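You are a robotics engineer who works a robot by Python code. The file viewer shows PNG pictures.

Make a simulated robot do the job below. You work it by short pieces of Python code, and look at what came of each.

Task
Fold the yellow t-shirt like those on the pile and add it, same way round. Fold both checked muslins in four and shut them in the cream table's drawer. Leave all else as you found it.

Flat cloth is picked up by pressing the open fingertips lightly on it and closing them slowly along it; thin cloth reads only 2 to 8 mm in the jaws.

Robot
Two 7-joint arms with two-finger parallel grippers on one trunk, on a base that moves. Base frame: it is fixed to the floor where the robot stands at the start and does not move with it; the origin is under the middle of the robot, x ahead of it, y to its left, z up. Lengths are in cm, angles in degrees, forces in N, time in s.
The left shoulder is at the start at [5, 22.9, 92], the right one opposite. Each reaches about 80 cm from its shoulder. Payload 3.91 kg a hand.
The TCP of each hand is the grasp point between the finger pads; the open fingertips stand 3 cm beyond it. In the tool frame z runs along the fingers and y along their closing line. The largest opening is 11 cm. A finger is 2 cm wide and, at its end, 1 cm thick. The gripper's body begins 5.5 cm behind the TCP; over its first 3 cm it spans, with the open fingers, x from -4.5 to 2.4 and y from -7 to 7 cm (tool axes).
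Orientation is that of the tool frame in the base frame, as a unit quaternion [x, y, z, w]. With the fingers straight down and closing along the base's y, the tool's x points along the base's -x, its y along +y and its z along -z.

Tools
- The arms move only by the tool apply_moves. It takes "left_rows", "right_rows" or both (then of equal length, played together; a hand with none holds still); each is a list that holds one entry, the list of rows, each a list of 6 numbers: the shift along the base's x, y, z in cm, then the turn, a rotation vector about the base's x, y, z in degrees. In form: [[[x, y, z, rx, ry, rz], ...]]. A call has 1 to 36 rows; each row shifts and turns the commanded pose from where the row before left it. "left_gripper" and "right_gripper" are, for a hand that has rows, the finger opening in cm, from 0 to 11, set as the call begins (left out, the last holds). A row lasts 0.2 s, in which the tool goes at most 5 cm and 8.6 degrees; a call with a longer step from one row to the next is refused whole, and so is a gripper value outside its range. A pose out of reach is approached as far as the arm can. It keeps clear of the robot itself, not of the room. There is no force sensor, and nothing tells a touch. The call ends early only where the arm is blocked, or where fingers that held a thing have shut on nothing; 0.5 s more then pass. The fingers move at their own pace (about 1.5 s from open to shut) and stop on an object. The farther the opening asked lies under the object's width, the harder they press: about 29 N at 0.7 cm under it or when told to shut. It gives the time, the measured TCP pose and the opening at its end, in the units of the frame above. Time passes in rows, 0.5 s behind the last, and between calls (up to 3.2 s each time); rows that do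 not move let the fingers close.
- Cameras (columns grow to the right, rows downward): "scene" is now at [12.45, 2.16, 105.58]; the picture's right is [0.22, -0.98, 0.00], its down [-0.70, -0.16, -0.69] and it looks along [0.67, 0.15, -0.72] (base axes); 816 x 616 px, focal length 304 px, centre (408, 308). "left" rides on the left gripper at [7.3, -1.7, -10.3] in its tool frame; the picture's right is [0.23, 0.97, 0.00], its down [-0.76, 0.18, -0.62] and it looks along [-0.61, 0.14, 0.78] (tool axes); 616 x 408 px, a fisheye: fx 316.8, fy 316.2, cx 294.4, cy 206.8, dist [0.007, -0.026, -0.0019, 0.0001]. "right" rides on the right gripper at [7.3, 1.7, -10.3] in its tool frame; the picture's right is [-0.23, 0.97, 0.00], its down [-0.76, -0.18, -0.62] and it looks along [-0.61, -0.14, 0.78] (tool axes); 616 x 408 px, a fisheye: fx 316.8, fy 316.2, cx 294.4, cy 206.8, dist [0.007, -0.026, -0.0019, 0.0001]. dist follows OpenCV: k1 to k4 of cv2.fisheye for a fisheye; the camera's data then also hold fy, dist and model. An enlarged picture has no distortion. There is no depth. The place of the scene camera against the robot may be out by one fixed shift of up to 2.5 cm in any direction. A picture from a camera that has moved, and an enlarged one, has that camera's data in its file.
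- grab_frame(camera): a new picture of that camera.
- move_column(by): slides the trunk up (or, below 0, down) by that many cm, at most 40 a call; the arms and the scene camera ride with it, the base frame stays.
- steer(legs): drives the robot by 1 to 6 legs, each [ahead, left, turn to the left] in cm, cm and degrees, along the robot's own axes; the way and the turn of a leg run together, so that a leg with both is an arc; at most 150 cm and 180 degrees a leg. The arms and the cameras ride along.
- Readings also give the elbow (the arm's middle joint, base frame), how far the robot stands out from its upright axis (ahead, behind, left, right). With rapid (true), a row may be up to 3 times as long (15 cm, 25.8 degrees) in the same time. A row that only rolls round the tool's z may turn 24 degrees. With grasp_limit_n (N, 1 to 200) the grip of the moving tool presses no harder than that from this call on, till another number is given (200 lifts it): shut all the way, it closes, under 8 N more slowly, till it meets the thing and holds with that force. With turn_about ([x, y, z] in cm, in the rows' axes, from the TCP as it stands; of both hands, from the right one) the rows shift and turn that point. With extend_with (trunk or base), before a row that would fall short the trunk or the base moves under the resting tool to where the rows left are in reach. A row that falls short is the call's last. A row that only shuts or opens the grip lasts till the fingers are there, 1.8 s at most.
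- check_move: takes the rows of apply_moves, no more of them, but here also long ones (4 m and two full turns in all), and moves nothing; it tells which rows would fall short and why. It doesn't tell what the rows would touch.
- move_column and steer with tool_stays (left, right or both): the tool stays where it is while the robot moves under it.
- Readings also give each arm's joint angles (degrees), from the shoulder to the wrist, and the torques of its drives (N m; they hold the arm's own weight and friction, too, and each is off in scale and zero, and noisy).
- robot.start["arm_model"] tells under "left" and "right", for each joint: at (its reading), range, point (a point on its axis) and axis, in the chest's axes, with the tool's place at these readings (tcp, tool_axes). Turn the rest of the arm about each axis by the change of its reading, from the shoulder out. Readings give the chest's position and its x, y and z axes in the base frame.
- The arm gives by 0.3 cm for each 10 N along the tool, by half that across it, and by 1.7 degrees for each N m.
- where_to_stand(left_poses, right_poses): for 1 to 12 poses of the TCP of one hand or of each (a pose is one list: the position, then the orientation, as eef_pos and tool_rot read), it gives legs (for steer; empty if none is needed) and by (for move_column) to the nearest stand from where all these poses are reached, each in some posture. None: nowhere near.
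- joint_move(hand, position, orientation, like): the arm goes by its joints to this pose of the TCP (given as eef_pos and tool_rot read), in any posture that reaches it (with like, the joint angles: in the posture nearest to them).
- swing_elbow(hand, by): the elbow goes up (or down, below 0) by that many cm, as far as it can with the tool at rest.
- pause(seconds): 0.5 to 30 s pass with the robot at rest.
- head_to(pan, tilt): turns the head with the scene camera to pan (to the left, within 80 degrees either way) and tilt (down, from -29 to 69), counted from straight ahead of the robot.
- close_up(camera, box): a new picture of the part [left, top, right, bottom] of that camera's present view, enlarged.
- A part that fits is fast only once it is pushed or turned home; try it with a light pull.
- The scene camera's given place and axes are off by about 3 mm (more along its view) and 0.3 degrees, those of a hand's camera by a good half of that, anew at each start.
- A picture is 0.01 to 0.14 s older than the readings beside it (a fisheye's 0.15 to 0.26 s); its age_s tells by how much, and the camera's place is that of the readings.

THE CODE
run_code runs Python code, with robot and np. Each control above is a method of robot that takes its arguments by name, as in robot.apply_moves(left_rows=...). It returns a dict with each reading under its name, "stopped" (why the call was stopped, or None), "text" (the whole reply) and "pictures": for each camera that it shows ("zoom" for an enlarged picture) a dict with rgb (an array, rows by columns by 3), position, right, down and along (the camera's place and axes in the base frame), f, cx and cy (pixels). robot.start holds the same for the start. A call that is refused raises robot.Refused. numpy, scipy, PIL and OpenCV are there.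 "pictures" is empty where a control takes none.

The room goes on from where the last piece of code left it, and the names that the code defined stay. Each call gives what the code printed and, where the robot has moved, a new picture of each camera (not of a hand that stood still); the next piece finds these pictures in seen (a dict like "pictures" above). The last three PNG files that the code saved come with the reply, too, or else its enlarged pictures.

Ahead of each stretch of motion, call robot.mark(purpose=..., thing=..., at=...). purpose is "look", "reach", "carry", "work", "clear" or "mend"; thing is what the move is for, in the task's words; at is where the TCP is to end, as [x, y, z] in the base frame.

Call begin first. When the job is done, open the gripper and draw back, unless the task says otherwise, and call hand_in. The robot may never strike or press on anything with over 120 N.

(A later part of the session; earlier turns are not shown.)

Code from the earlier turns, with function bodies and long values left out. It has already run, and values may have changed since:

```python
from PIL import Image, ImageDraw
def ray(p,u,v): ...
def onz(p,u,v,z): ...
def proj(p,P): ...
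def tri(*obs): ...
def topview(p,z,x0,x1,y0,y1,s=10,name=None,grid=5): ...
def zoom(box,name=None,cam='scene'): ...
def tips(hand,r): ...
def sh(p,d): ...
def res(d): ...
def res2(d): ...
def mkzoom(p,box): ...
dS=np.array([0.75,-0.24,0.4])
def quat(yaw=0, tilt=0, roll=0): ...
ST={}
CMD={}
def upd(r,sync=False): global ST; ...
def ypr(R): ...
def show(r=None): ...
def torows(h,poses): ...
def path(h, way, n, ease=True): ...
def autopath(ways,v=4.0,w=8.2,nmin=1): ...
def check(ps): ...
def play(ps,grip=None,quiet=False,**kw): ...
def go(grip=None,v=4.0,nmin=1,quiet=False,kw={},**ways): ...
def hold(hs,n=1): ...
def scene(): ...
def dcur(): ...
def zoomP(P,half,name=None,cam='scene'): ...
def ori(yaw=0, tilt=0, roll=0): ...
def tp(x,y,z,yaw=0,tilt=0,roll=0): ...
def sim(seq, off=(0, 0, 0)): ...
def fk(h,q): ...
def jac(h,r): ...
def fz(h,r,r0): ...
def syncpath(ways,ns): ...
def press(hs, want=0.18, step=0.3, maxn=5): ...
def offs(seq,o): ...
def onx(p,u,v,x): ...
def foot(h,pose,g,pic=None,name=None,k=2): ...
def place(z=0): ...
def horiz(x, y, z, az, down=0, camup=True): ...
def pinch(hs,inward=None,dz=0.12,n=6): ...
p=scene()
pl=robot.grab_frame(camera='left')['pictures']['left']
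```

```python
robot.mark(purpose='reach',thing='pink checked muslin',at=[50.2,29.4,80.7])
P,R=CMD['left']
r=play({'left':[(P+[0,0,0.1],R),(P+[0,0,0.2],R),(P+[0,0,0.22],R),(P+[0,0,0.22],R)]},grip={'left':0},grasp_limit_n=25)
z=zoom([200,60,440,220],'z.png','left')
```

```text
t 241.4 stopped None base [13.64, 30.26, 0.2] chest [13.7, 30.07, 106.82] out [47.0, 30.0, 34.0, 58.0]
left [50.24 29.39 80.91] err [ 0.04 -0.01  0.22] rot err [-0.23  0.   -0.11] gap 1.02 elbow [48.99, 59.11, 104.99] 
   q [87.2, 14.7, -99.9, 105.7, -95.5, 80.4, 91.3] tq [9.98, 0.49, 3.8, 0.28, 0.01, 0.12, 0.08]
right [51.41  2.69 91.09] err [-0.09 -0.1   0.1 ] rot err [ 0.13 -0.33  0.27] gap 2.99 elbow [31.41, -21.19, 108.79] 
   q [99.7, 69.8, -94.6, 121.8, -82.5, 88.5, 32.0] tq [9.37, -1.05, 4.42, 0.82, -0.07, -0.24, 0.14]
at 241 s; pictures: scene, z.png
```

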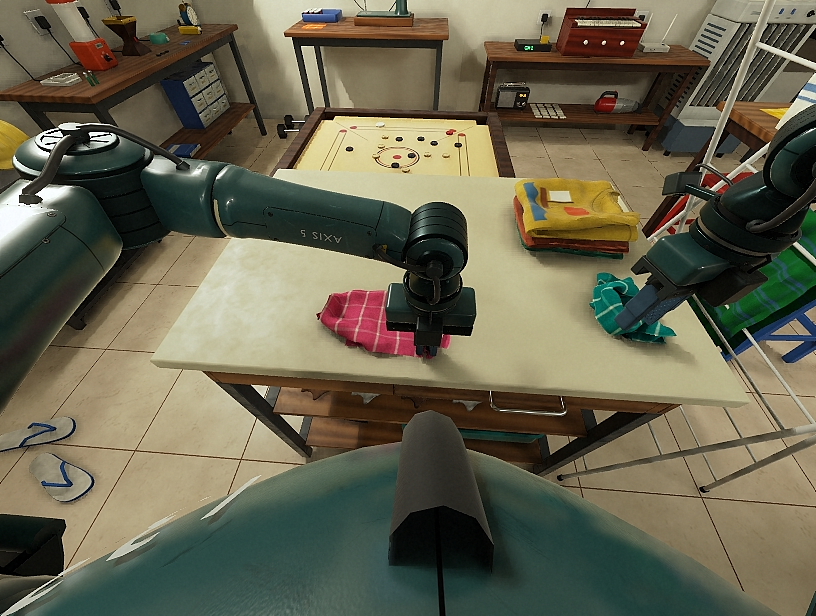

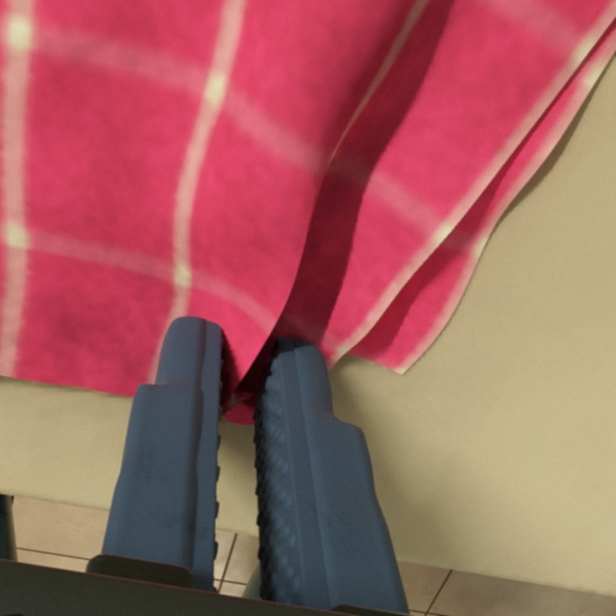

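```python
r=play(hold(['left'],1),grip={'left':0},grasp_limit_n=25)
print(r['text'][:400])
z=zoom([200,60,440,220],'z.png','left')
```

```text
t 241.7 stopped None base [13.64, 30.26, 0.2] chest [13.7, 30.06, 106.83] out [47.0, 30.0, 34.0, 58.0]
left [50.24 29.39 80.91] err [ 0.04 -0.01  0.22] rot err [-0.23  0.   -0.11] gap 1.02 elbow [48.99, 59.11, 104.99] 
   q [87.2, 14.7, -99.9, 105.7, -95.5, 80.4, 91.3] tq [10.44, 0.25, 4.03, 0.29, -0.01, 0.16, 0.07]
right [51.42  2.69 91.09] err [-0.08 -0.1   0.1 ] rot err [ 0.13 -0.33  0.27] gap 2.99 elbow [31.41, -21.19, 108.79] 
   q [99.7, 69.8, -94.6, 121.8, -82.5, 88.5, 32.0] tq [9.05, -1.29, 4.38, 0.89, -0.14, -0.32, 0.09]
clock: 241.7
left_eef_pos: [50.24, 29.39, 80.91]
left_tool_rot: [1.0, -0.001, 0.0, 0.002]
left_finger_gap: 1.02
left_joint angles: [87.2, 14.7, -99.9, 105.7, -95.5, 80.4, 91.3]
left_joint torques: [10.44, 0.25, 4.03, 0.29, -0.01, 0.16, 0.07]
left_elbow: [48.99, 59.11, 104.99]
right_eef_pos: [51.42, 2.69, 91.09]
right_tool_rot: [0.984, 0.176, 0.009, -0.035]
right_finger_gap: 2.99
right_joint angles
at 242 s; pictures: scene, z.png
```

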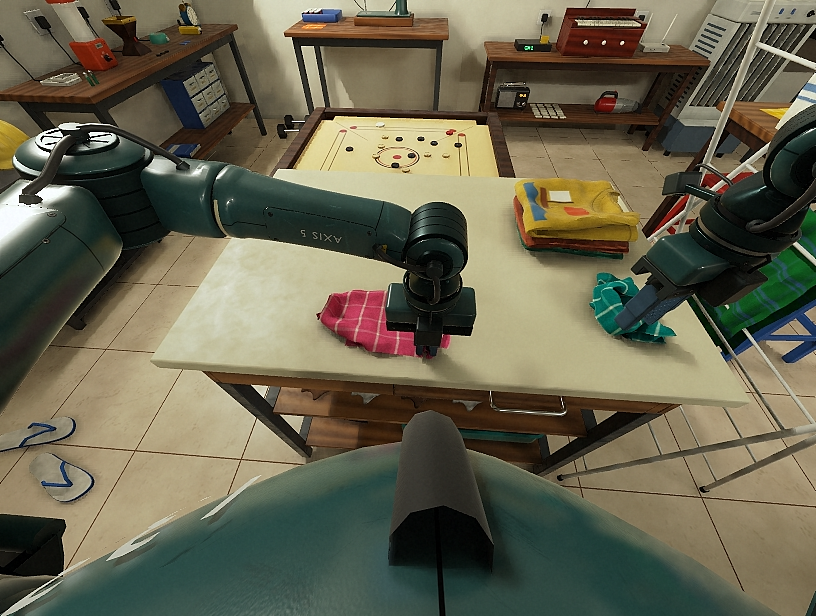

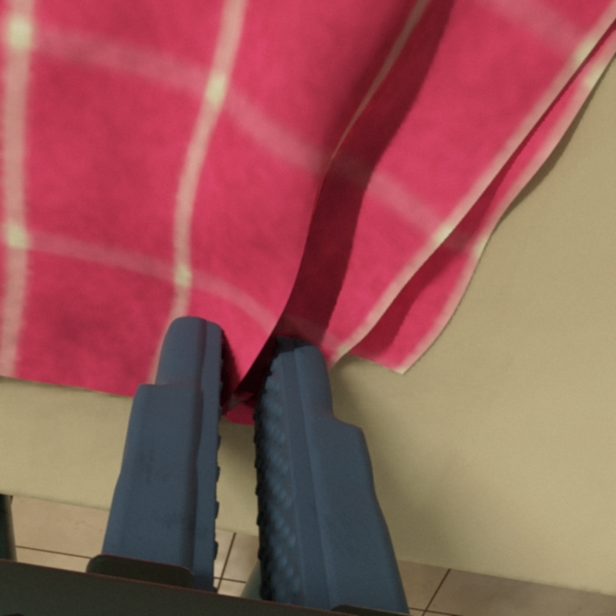

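```python
robot.mark(purpose='work',thing='pink checked muslin',at=[50.5,30.5,85])
P,R=CMD['left']
r=play({'left':[(P+[0,0,0.3],R),(P+[0,0,0.6],R),(P+[0,0.1,1.4],R),(P+[0.1,0.4,2.8],R),(P+[0.3,1,4.3],R)]})
z=zoom([160,40,480,252],'z.png','left')
z=zoomP((52,29,80),55,'z2.png')
```

```text
t 243.2 stopped None base [13.64, 30.26, 0.2] chest [13.73, 30.05, 106.82] out [47.0, 30.0, 35.0, 58.0]
left [50.43 30.48 84.91] err [-0.07  0.08 -0.08] rot err [-0.11  0.23 -0.23] gap 0.99 elbow [48.82, 60.4, 107.09] 
   q [90.9, 17.1, -96.3, 108.0, -90.8, 83.9, 90.4] tq [13.22, -0.27, 6.42, 0.21, -0.08, 0.04, 0.08]
right [51.45  2.69 91.07] err [-0.05 -0.1   0.08] rot err [ 0.13 -0.33  0.27] gap 2.99 elbow [31.41, -21.19, 108.79] 
   q [99.7, 69.8, -94.6, 121.8, -82.5, 88.5, 32.0] tq [8.85, -1.31, 4.9, 0.86, -0.05, -0.26, 0.07]
at 243 s; pictures: scene, left, z.png, z2.png
```

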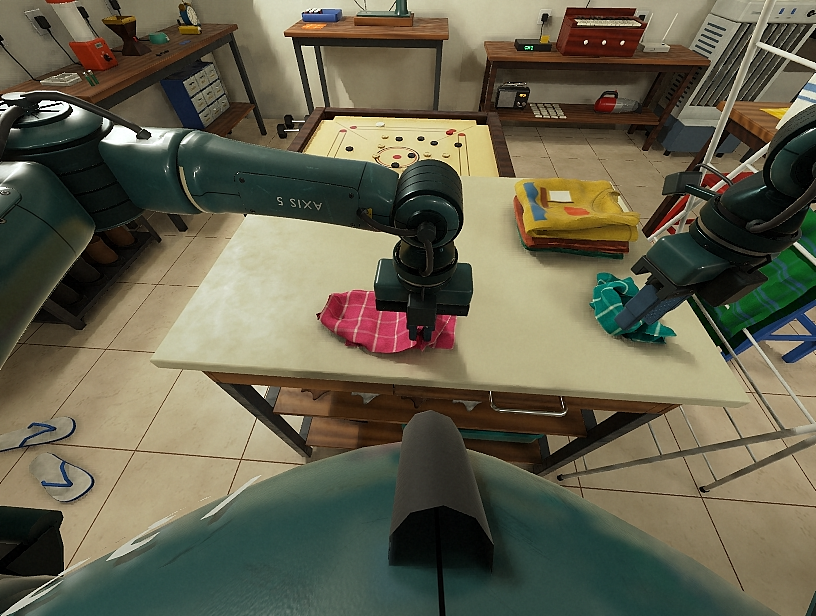

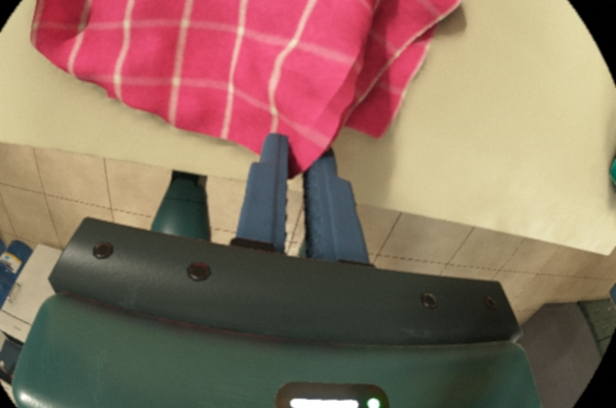

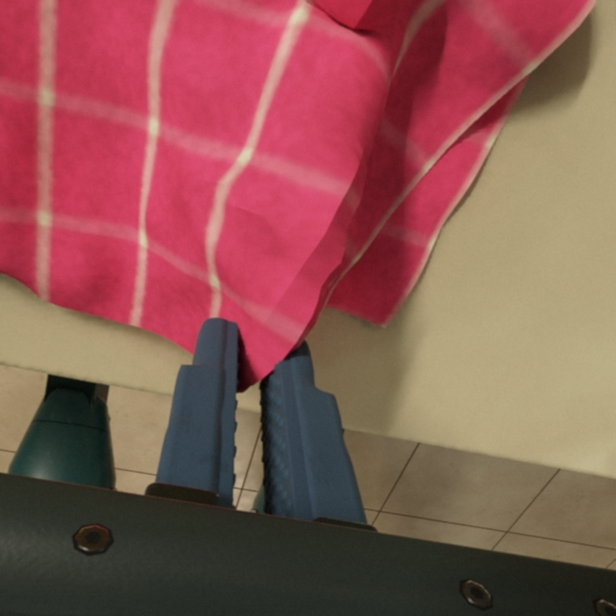

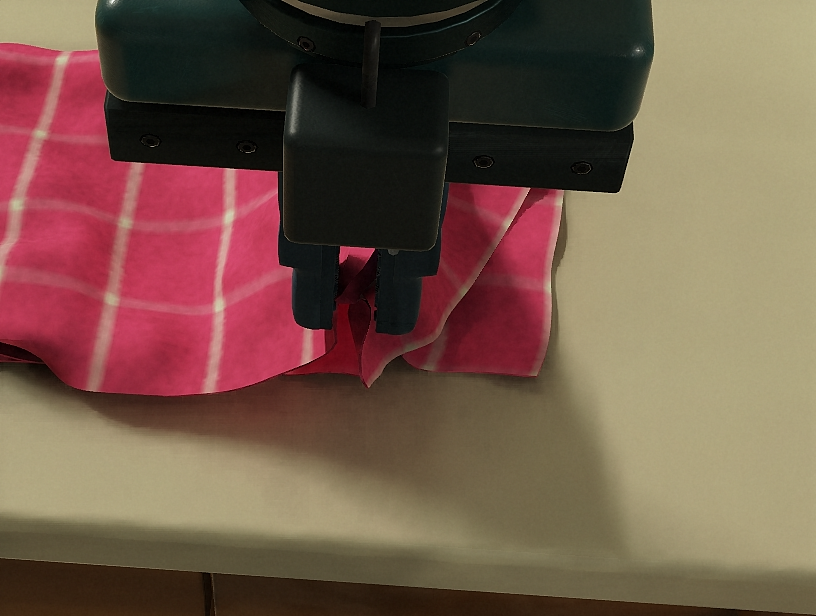

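```python
L=[tp(51.5,35,85.5,yaw=165,roll=-6),tp(54,42.5,88,yaw=135,roll=-18)]
Rr=[tp(52,12,87.5,yaw=-170,roll=2),tp(52.6,25.5,83.5,yaw=-180)]
ps=autopath({'left':L,'right':Rr},v=3.0)
print(len(ps['left']),check(ps))
```

```text
10 every row is in reach
at 243 s; pictures: scene
```

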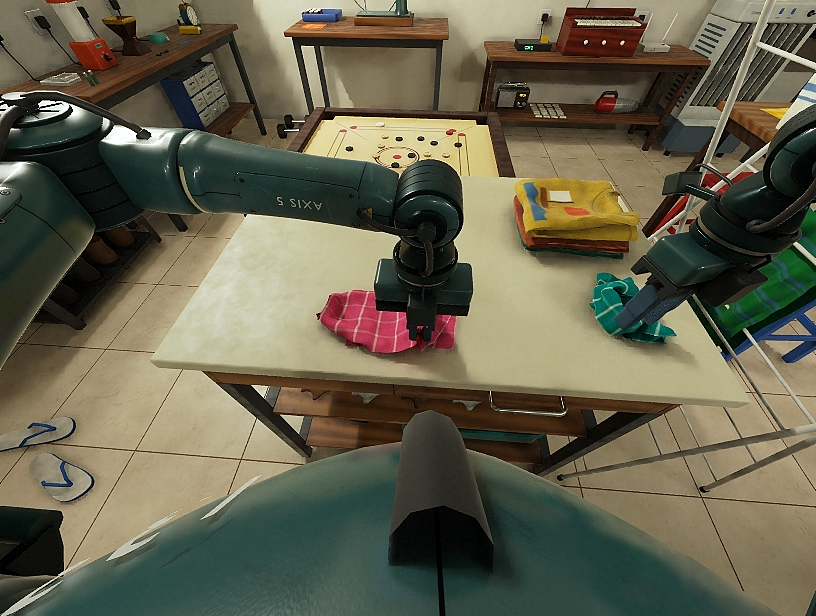

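```python
robot.mark(purpose='reach',thing='pink checked muslin',at=[52.6,25.5,86.5])
L=[tp(53,35,86,yaw=165,roll=-6),tp(57,41,88,yaw=135,roll=-18)]
ps=autopath({'left':L,'right':Rr},v=3.0)
r=play(ps,grip={'right':3.6})
z=zoomP((55,33,80),80,'z2.png')
pr=robot.grab_frame(camera='right')['pictures']['right']
topview(pr,77.75,44,64,17,37,s=30,name='t.png',grid=2);
```

```text
t 245.8 stopped None base [13.64, 30.26, 0.2] chest [13.74, 30.04, 107.19] out [52.0, 30.0, 50.0, 40.0]
left [56.97 42.02 90.82] err [-0.03  0.09 -0.03] rot err [-0.1  -0.12 -0.11] gap 0.2 elbow [41.69, 73.79, 106.71] 
   q [88.4, 45.4, -84.9, 109.0, -81.6, 77.9, 17.5] tq [13.1, 0.32, 6.69, 0.5, -0.01, -0.27, 0.13]
right [52.54 25.4  86.51] err [-0.06 -0.1   0.01] rot err [-0.11  0.    0.34] gap 3.57 elbow [47.8, -4.08, 108.5] 
   q [93.0, 25.2, -96.4, 109.8, -89.2, 84.4, 84.4] tq [12.56, 0.52, 5.27, 1.15, -0.19, -0.26, 0.03]
at 246 s; pictures: scene, right, left, z2.png, t.png
```

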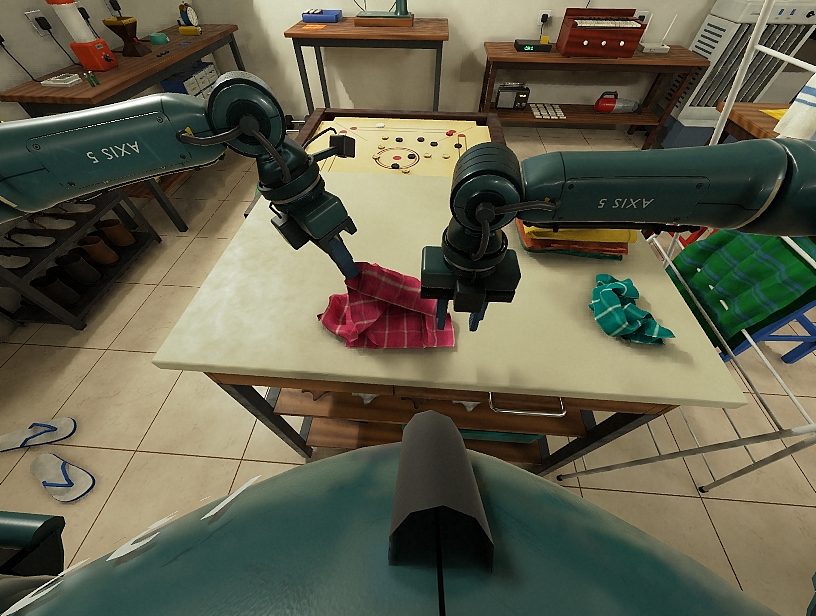

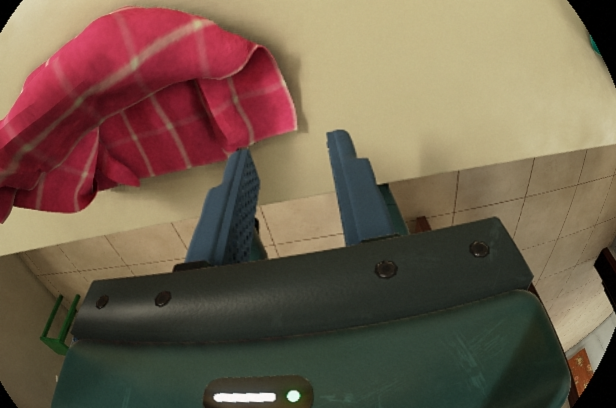

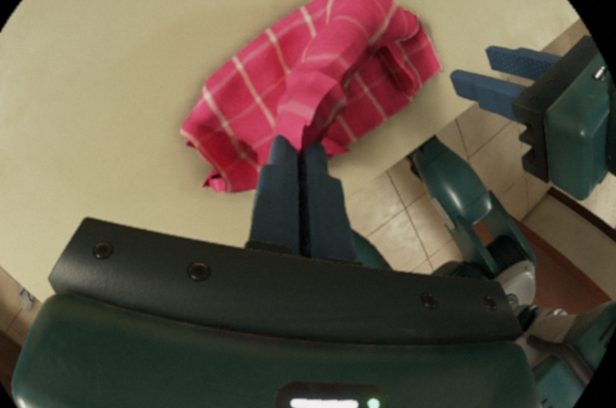

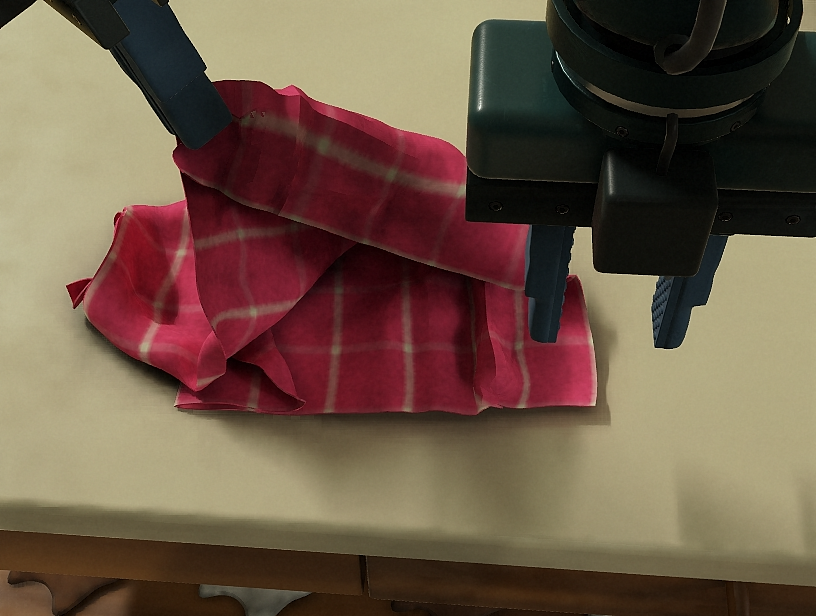

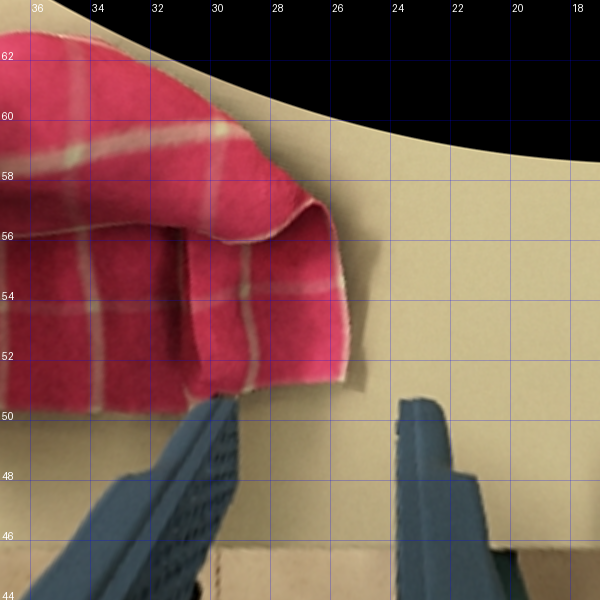

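```python
z=zoom([170,30,330,190],'z.png','right')
foot('right',tp(52.8,27.7,78.3,yaw=-180),3.0,z,'f.png',k=1);
zl=zoom([340,0,470,130],'z2.png','left')
```

```text
at 246 s; pictures: z.png, f.png, z2.png
```

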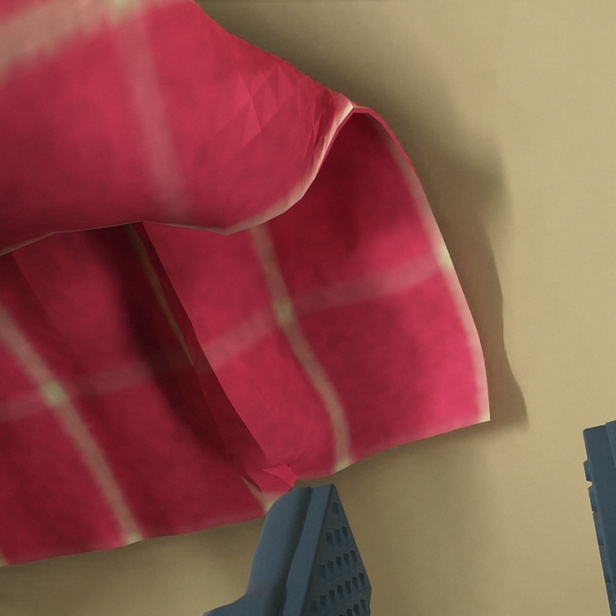

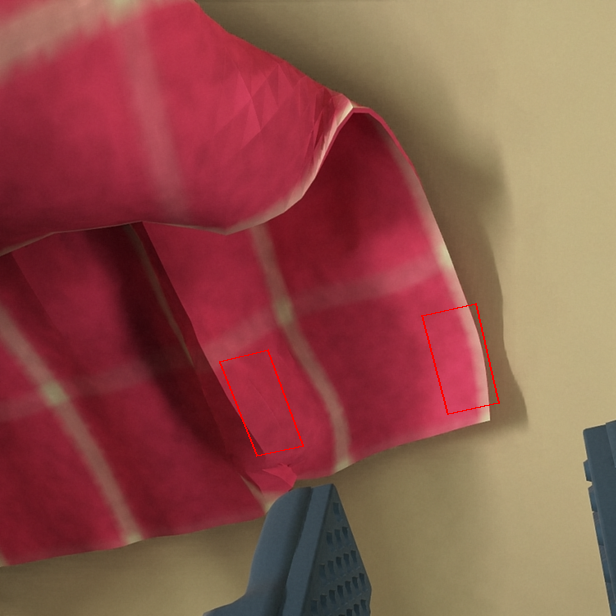

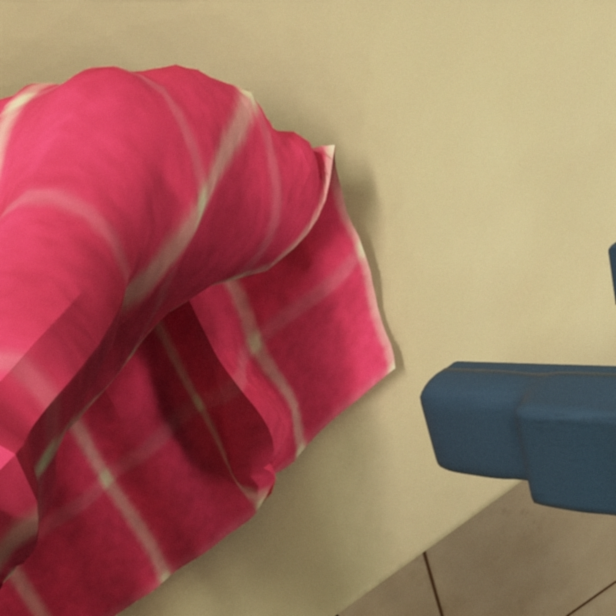

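```python
pe=tp(53.6,27.25,78.3,yaw=-232)
foot('right',pe,2.8,z,'f.png',k=1);
foot('right',pe,2.8,zl,'f2.png',k=1);
print(check(autopath({'right':[tp(53.4,27,81,yaw=-225),pe]},v=2)))
```

```text
every row is in reach
at 246 s; pictures: scene, f.png, f2.png
```

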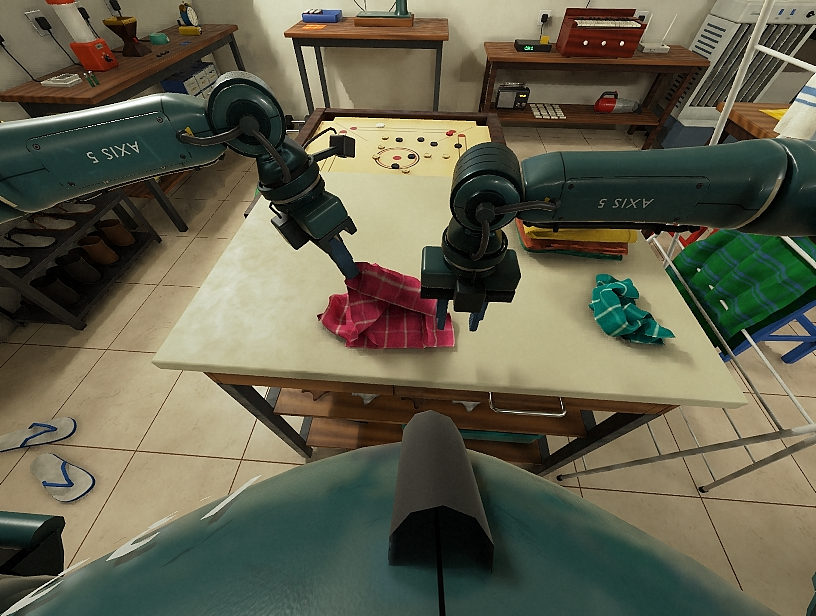

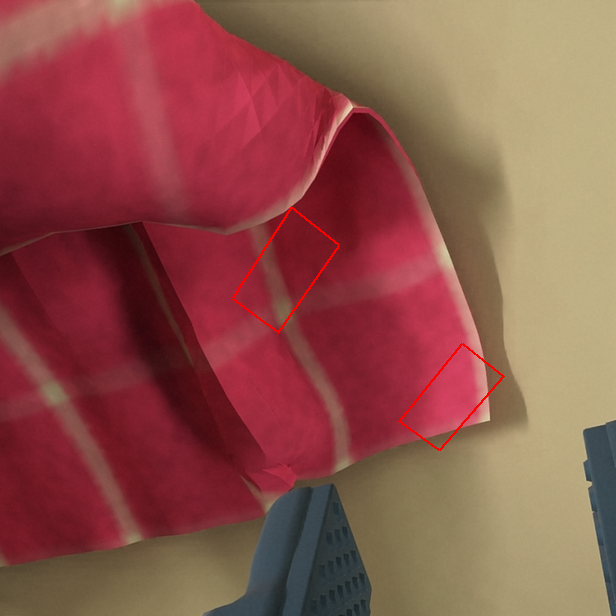

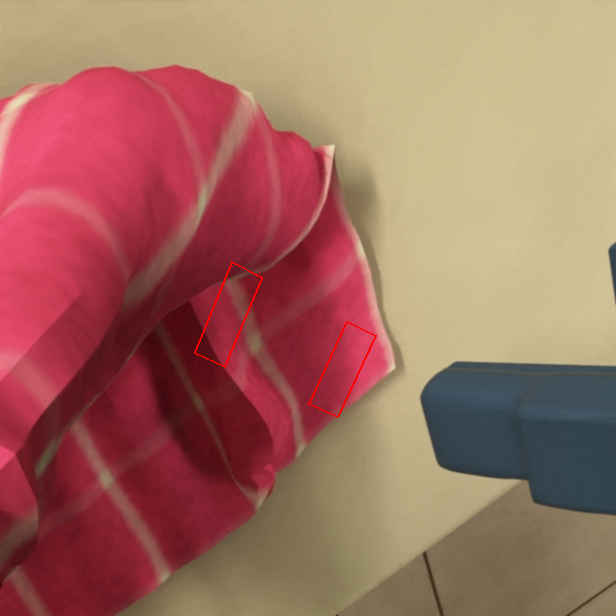

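```python
robot.mark(purpose='reach',thing='pink checked muslin',at=[53.6,27.3,81.2])
pe=tp(53.6,27.35,78.25,yaw=-232)
r=go(right=[tp(52.7,26.6,81,yaw=-222),tp(53.3,27.2,79.2,yaw=-232),pe],grip={'right':2.9},v=1.5,quiet=True)
press(['right'],step=0.15,maxn=4)
show()
z=zoom([200,60,440,220],'z.png','right')
z=zoomP((53,28,79),50,'z2.png')
```

```text
press {'right': (np.float64(81.25), np.float64(0.03))}
press {'right': (np.float64(81.1), np.float64(0.17))}
t 249.2 stopped None base [13.64, 30.26, 0.2] chest [13.74, 30.04, 107.26] out [52.0, 30.0, 50.0, 38.0]
left [56.95 42.02 90.82] err [-0.05  0.09 -0.03] rot err [-0.1  -0.12 -0.11] gap 0.2 elbow [41.71, 73.8, 106.8] 
   q [88.4, 45.4, -85.0, 109.0, -81.7, 77.8, 17.6] tq [12.65, -0.04, 6.72, 0.1, 0.06, -0.32, 0.04]
right [53.5  27.26 81.27] err [-0.1  -0.09  0.17] rot err [-0.2  -0.16  0.41] gap 2.89 elbow [48.5, -1.8, 105.69] 
   q [87.6, 20.8, -100.0, 104.1, -95.1, 80.2, 135.9] tq [12.53, 0.47, 3.9, 1.46, -0.21, -0.23, 0.07]
at 249 s; pictures: scene, right, z.png, z2.png
```

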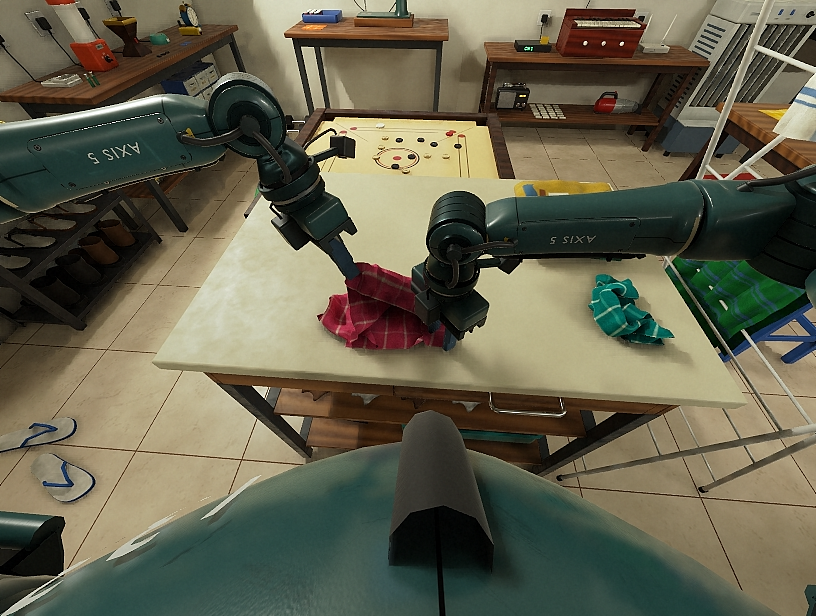

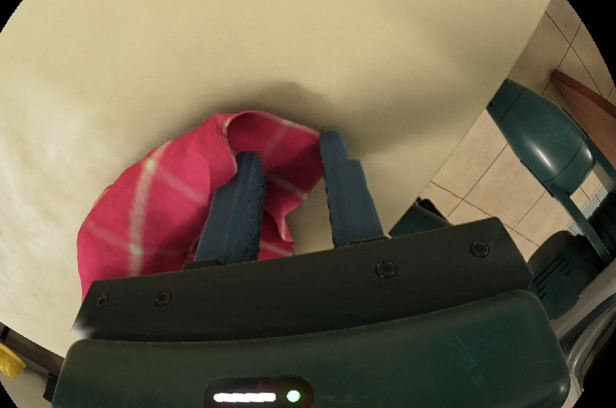

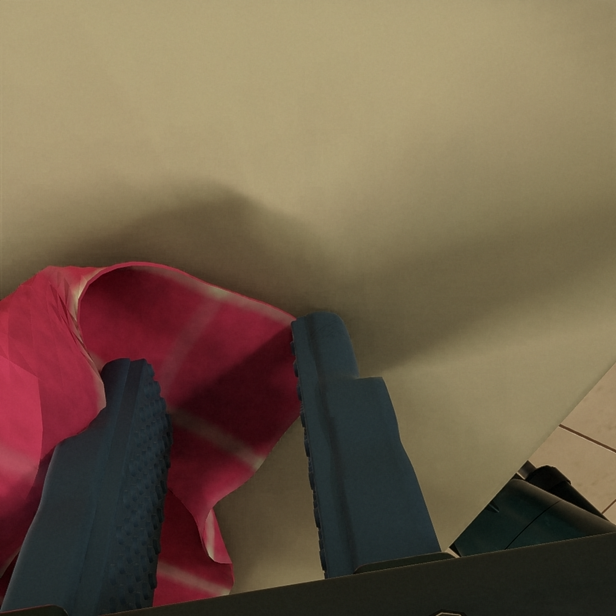

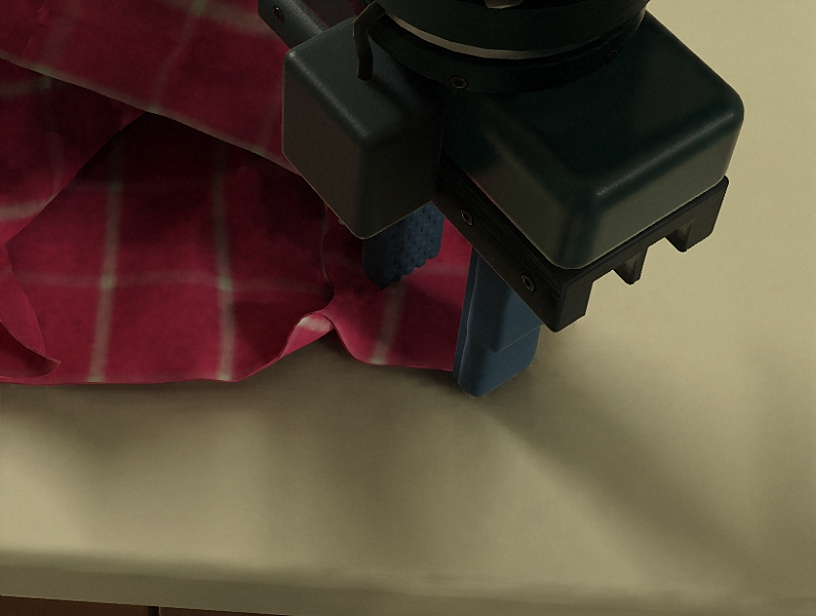

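```python
r=pinch(['right'],dz=0.03,n=6)
z=zoom([200,60,440,220],'z.png','right')
z=zoomP((53,28,79),50,'z2.png')
```

```text
t 252.2 stopped None base [13.64, 30.26, 0.2] chest [13.72, 30.04, 107.26] out [52.0, 30.0, 50.0, 38.0]
left [56.94 42.02 90.82] err [-0.06  0.09 -0.03] rot err [-0.1  -0.12 -0.11] gap 0.2 elbow [41.71, 73.8, 106.8] 
   q [88.3, 45.4, -85.0, 109.0, -81.7, 77.8, 17.6] tq [12.68, 0.21, 6.95, 0.29, 0.07, -0.3, 0.06]
right [53.53 27.3  81.26] err [-0.07 -0.05  0.19] rot err [ 0.06 -0.41  0.41] gap 0.2 elbow [48.49, -1.88, 105.6] 
   q [87.5, 20.9, -100.0, 104.2, -95.3, 80.0, 135.9] tq [11.36, 0.44, 3.93, 2.13, -0.18, -0.21, 0.05]
at 252 s; pictures: scene, right, z.png, z2.png
```

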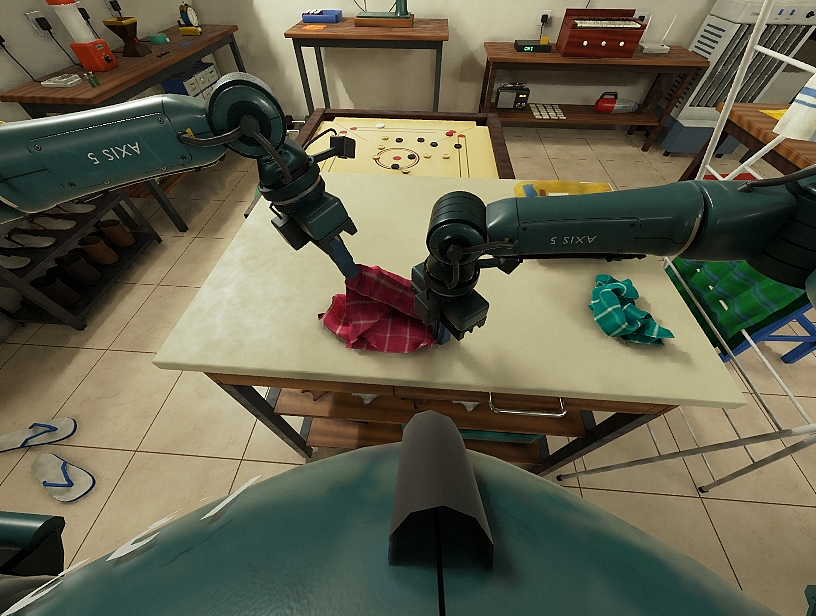

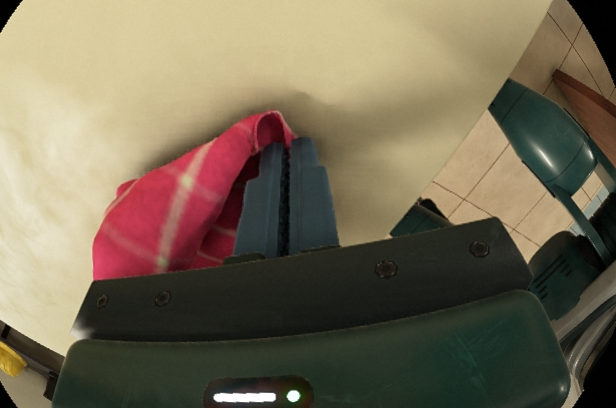

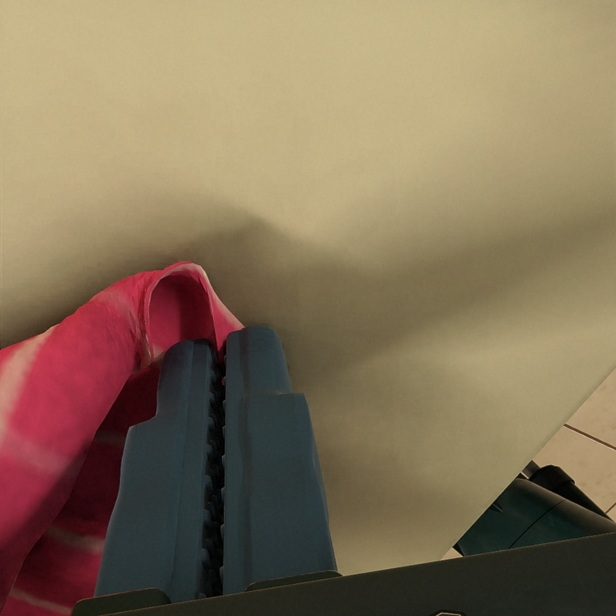

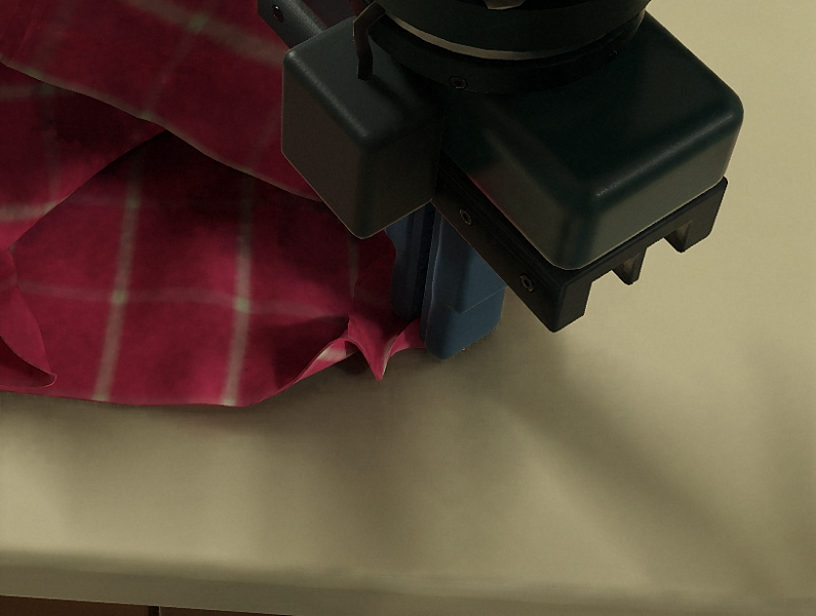

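```python
L=[tp(56,42,94,yaw=120,roll=-14),tp(51,41.3,106,yaw=90,roll=-8)]
Rr=[tp(53.5,24.5,88,yaw=-200,roll=2),tp(51,19.8,106,yaw=-115,roll=8)]
ps=autopath({'left':L,'right':Rr},v=3.5)
print(len(ps['left']),check(ps))
print([round(float(np.linalg.norm((a[0]+3*a[1].as_matrix()[:,2])-(b[0]+3*b[1].as_matrix()[:,2]))),1) for a,b in zip(ps['left'],ps['right'])])
```

```text
18 every row is in reach
[17.2, 17.3, 17.5, 17.8, 18.1, 18.5, 18.8, 19.2, 19.6, 20.0, 20.4, 20.7, 21.0, 21.2, 21.3, 21.4, 21.5, 21.5]
at 252 s; pictures: scene
```

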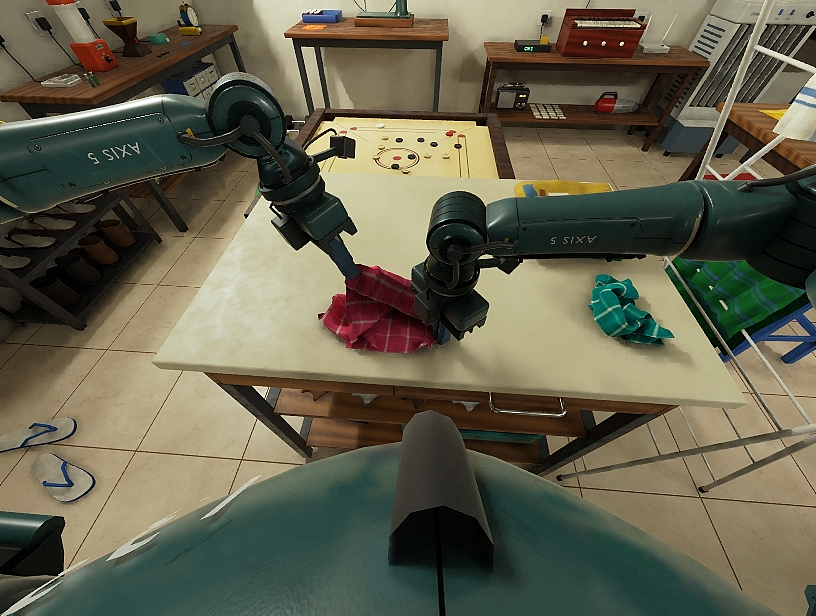

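```python
robot.mark(purpose='work',thing='pink checked muslin',at=[51,30.5,109])
r=play(ps,grip={'left':0,'right':0},grasp_limit_n=20)
z=zoomP((51,30.5,94),170,'z2.png')
```

```text
t 256.3 stopped None base [13.64, 30.26, 0.2] chest [13.76, 30.04, 107.23] out [44.0, 30.0, 47.0, 47.0]
left [ 50.91  41.79 108.91] err [-0.09  0.07 -0.06] rot err [ 0.13 -0.08  0.09] gap 0.2 elbow [42.6, 70.81, 115.89] 
   q [108.5, 38.2, -72.8, 107.9, -64.0, 104.0, -13.0] tq [11.3, -0.3, 5.46, -2.03, -0.11, -0.19, 0.03]
right [ 51.02  19.33 108.99] err [ 0.02 -0.05  0.02] rot err [ 0.17 -0.25  0.26] gap 0.2 elbow [42.99, -10.08, 116.51] 
   q [109.8, 37.6, -74.3, 107.6, -63.5, 102.6, 12.3] tq [11.79, -0.81, 4.48, -0.61, -0.23, -0.33, 0.11]
at 257 s; pictures: scene, right, left, z2.png
```

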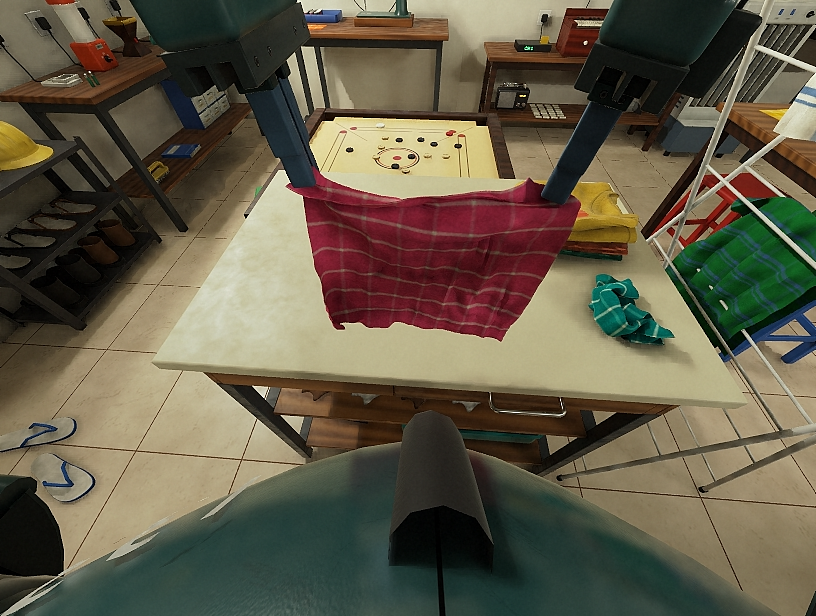

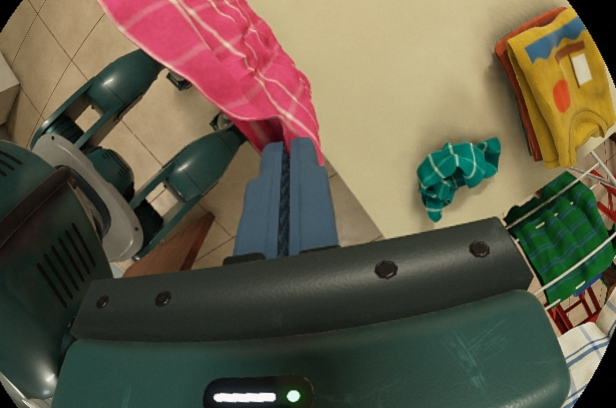

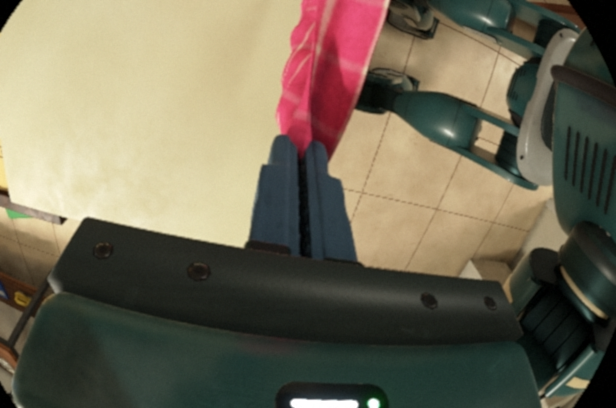

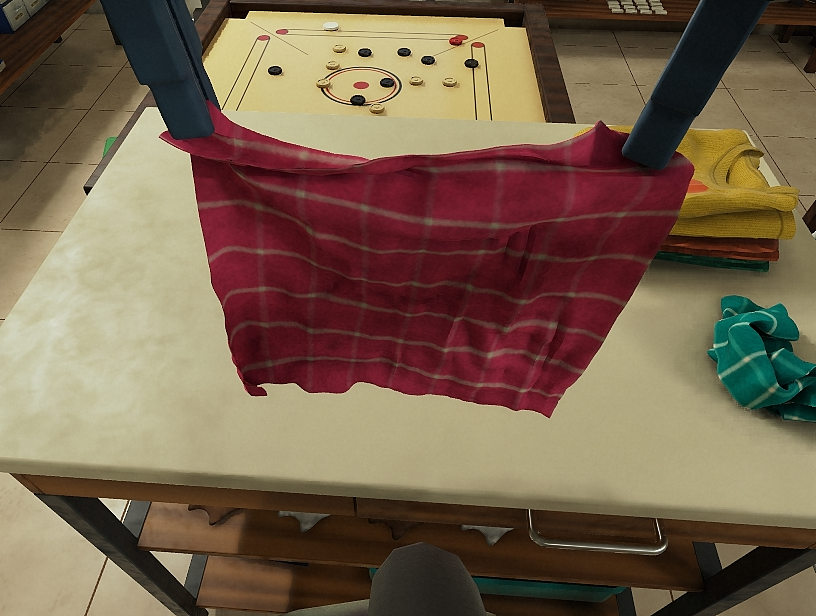

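```python
p=scene()
z=zoom([310,290,410,365],'z.png')
z=zoom([270,140,390,230],'z2.png')
z=zoom([490,150,610,240],'z3.png')
for nm,(u,v) in {'LL':(334,329),'LR':(502,341),'UL':(287,185),'UR':(579,200),'topmid':(400,199)}.items(): print(nm,onx(p,u,v,51).round(1))
```

```text
LL [51.  43.5 82.6]
LR [51.  18.6 82.3]
UL [ 51.   43.3 105.6]
UR [ 51.   17.6 105.4]
topmid [ 51.   33.1 104.7]
at 257 s; pictures: z.png, z2.png, z3.png
```

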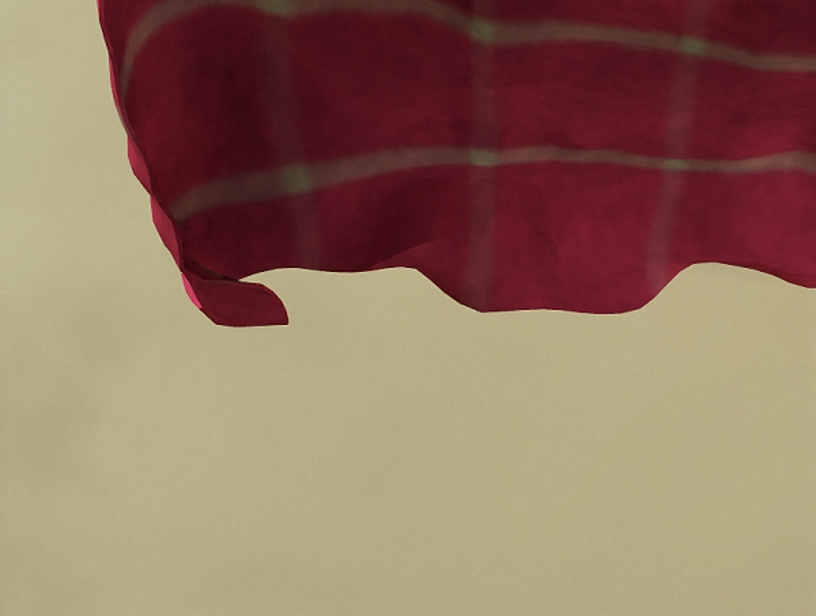

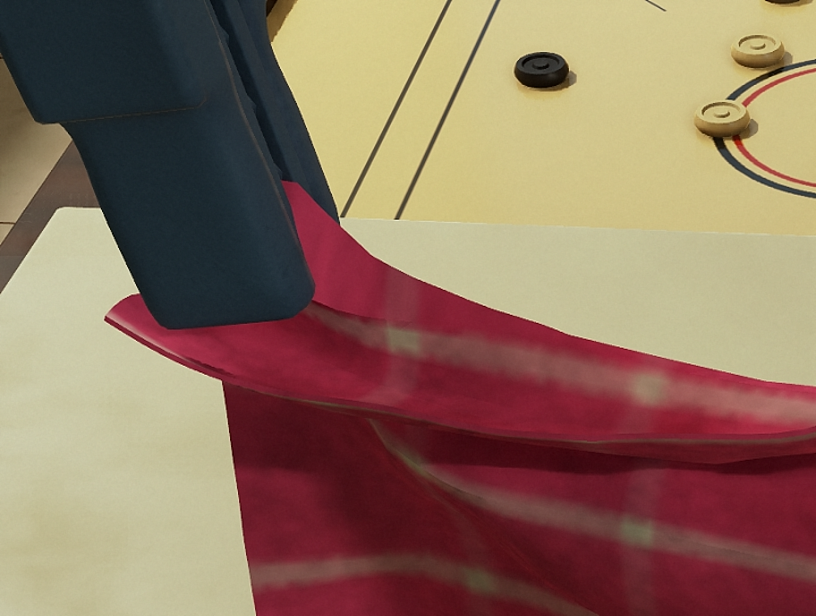

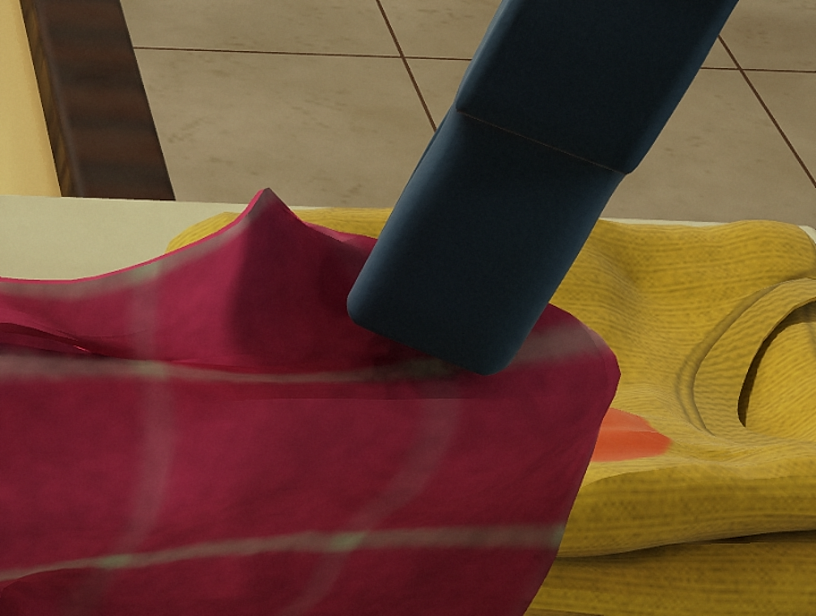

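```python
for (u,v) in [(154,359),(190,298),(230,231),(263,174)]: print(onz(p,u,v,77.6).round(1))
def two(x,z,tl,yl,yr,rl=-8,rr=8,dxr=0,dzr=0.4):
    return {'left':tp(x,yl,z,yaw=90,tilt=tl,roll=rl),'right':tp(x+dxr,yr,z+dzr,yaw=-110,tilt=tl,roll=rr)}
yl,yr=74.3,52.3
seq=[two(x,z,t,yl,yr) for x,z,t in [(49,105.5,0),(43,102,0),(42.7,93,-5),(50,86,-8),(62,82.5,-8),(73.5,81.3,-5),(71.5,86,0),(65,88.3,12),(58,85.6,25),(54.5,79.7,35)]]
print(sim(seq,(3,33,0)))
```

```text
[46.5 72.2 77.6]
[59.  73.  77.6]
[78.4 74.2 77.6]
[103.   76.   77.6]
every row is in reach
at 257 s; pictures: scene
```

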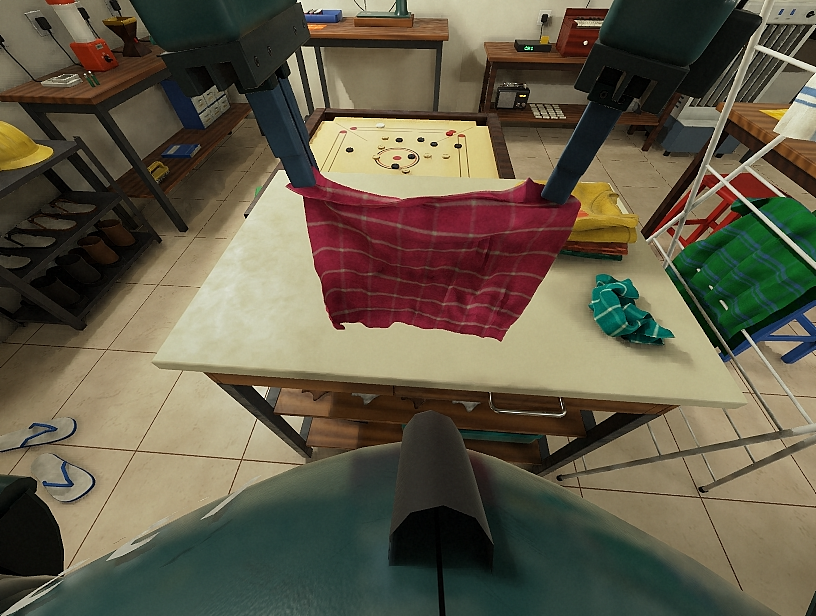

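```python
for nm,(u,v) in {'s1':(75,425),'s1b':(0,447),'s2':(93,485),'s2b':(35,460),'s2c':(60,501),'rack':(80,328),'leg':(305,455),'dark':(60,540)}.items(): print(nm,onz(p,u,v,0).round(1))
print(ST['text'][-900:])
z=zoom([0,380,310,616],'z.png')
```

```text
s1 [ 53.3 161.6   0. ]
s1b [ 43.7 183.3   0. ]
s2 [ 34.6 140.2   0. ]
s2b [ 40.5 166.8   0. ]
s2c [ 29.4 147.9   0. ]
rack [ 96.3 193.2  -0. ]
leg [49.6 69.9  0. ]
dark [ 19.5 139.8   0. ]
ol_rot: [0.706, -0.705, 0.049, 0.048]
left_finger_gap: 0.2
left_joint angles: [108.5, 38.2, -72.8, 107.9, -64.0, 104.0, -13.0]
left_joint torques: [11.3, -0.3, 5.46, -2.03, -0.11, -0.19, 0.03]
left_elbow: [42.6, 70.81, 115.89]
right_eef_pos: [51.02, 19.33, 108.99]
right_tool_rot: [0.84, 0.538, 0.04, -0.059]
right_finger_gap: 0.2
right_joint angles: [109.8, 37.6, -74.3, 107.6, -63.5, 102.6, 12.3]
right_joint torques: [11.79, -0.81, 4.48, -0.61, -0.23, -0.33, 0.11]
right_elbow: [42.99, -10.08, 116.51]
left joints allow a turn about the tool's z of: [160.0, -220.0]
right joints allow a turn about the tool's z of: [200.0, -190.0]
trunk travel left (down, up): [-29.2, 21.1]
robot x, y, heading: [13.64, 30.26, 0.2]
stands out: [44.0, 30.0, 47.0, 47.0]
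chest position: [13.76, 30.04, 107.23]
chest axes: [[1.0, 0.0051, -0.0001], [-0.0051, 1.0, 0.0], [0.0001, 0.0, 1.0]]
head pan, tilt: [4.1, 51.9]
at 257 s; pictures: z.png
```

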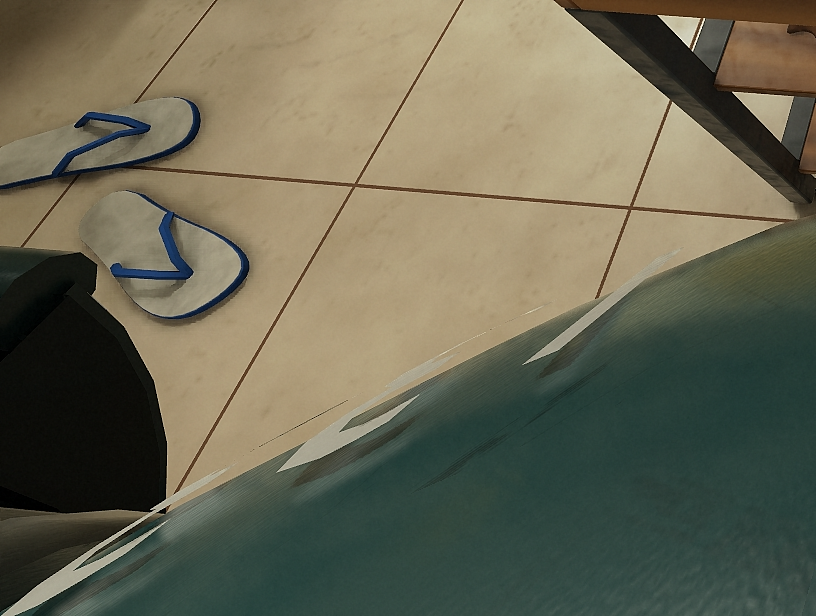

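```python
robot.mark(purpose='carry',thing='pink checked muslin',at=[53,63,109])
r=upd(robot.steer(legs=[[2.5,32,0]]),True);show()
p=scene()
topview(p,77.6,40,100,40,95,s=12,name='t.png',grid=5);
```

```text
t 260.1 stopped None base [15.93, 61.88, 0.5] chest [16.14, 61.98, 107.22] out [44.0, 30.0, 47.0, 47.0]
left [ 53.31  73.76 108.88] err [0. 0. 0.] rot err [0. 0. 0.] gap 0.2 elbow [44.89, 102.7, 115.89] 
   q [108.4, 38.2, -72.8, 107.8, -64.0, 104.0, -13.1] tq [12.13, -0.98, 5.63, -1.76, -0.09, -0.11, 0.05]
right [ 53.35  51.27 109.01] err [0. 0. 0.] rot err [0. 0. 0.] gap 0.2 elbow [45.4, 21.89, 116.5] 
   q [109.8, 37.6, -74.3, 107.7, -63.5, 102.6, 12.5] tq [11.02, 0.11, 4.38, -0.45, -0.08, -0.41, 0.01]
at 260 s; pictures: scene, right, left, t.png
```

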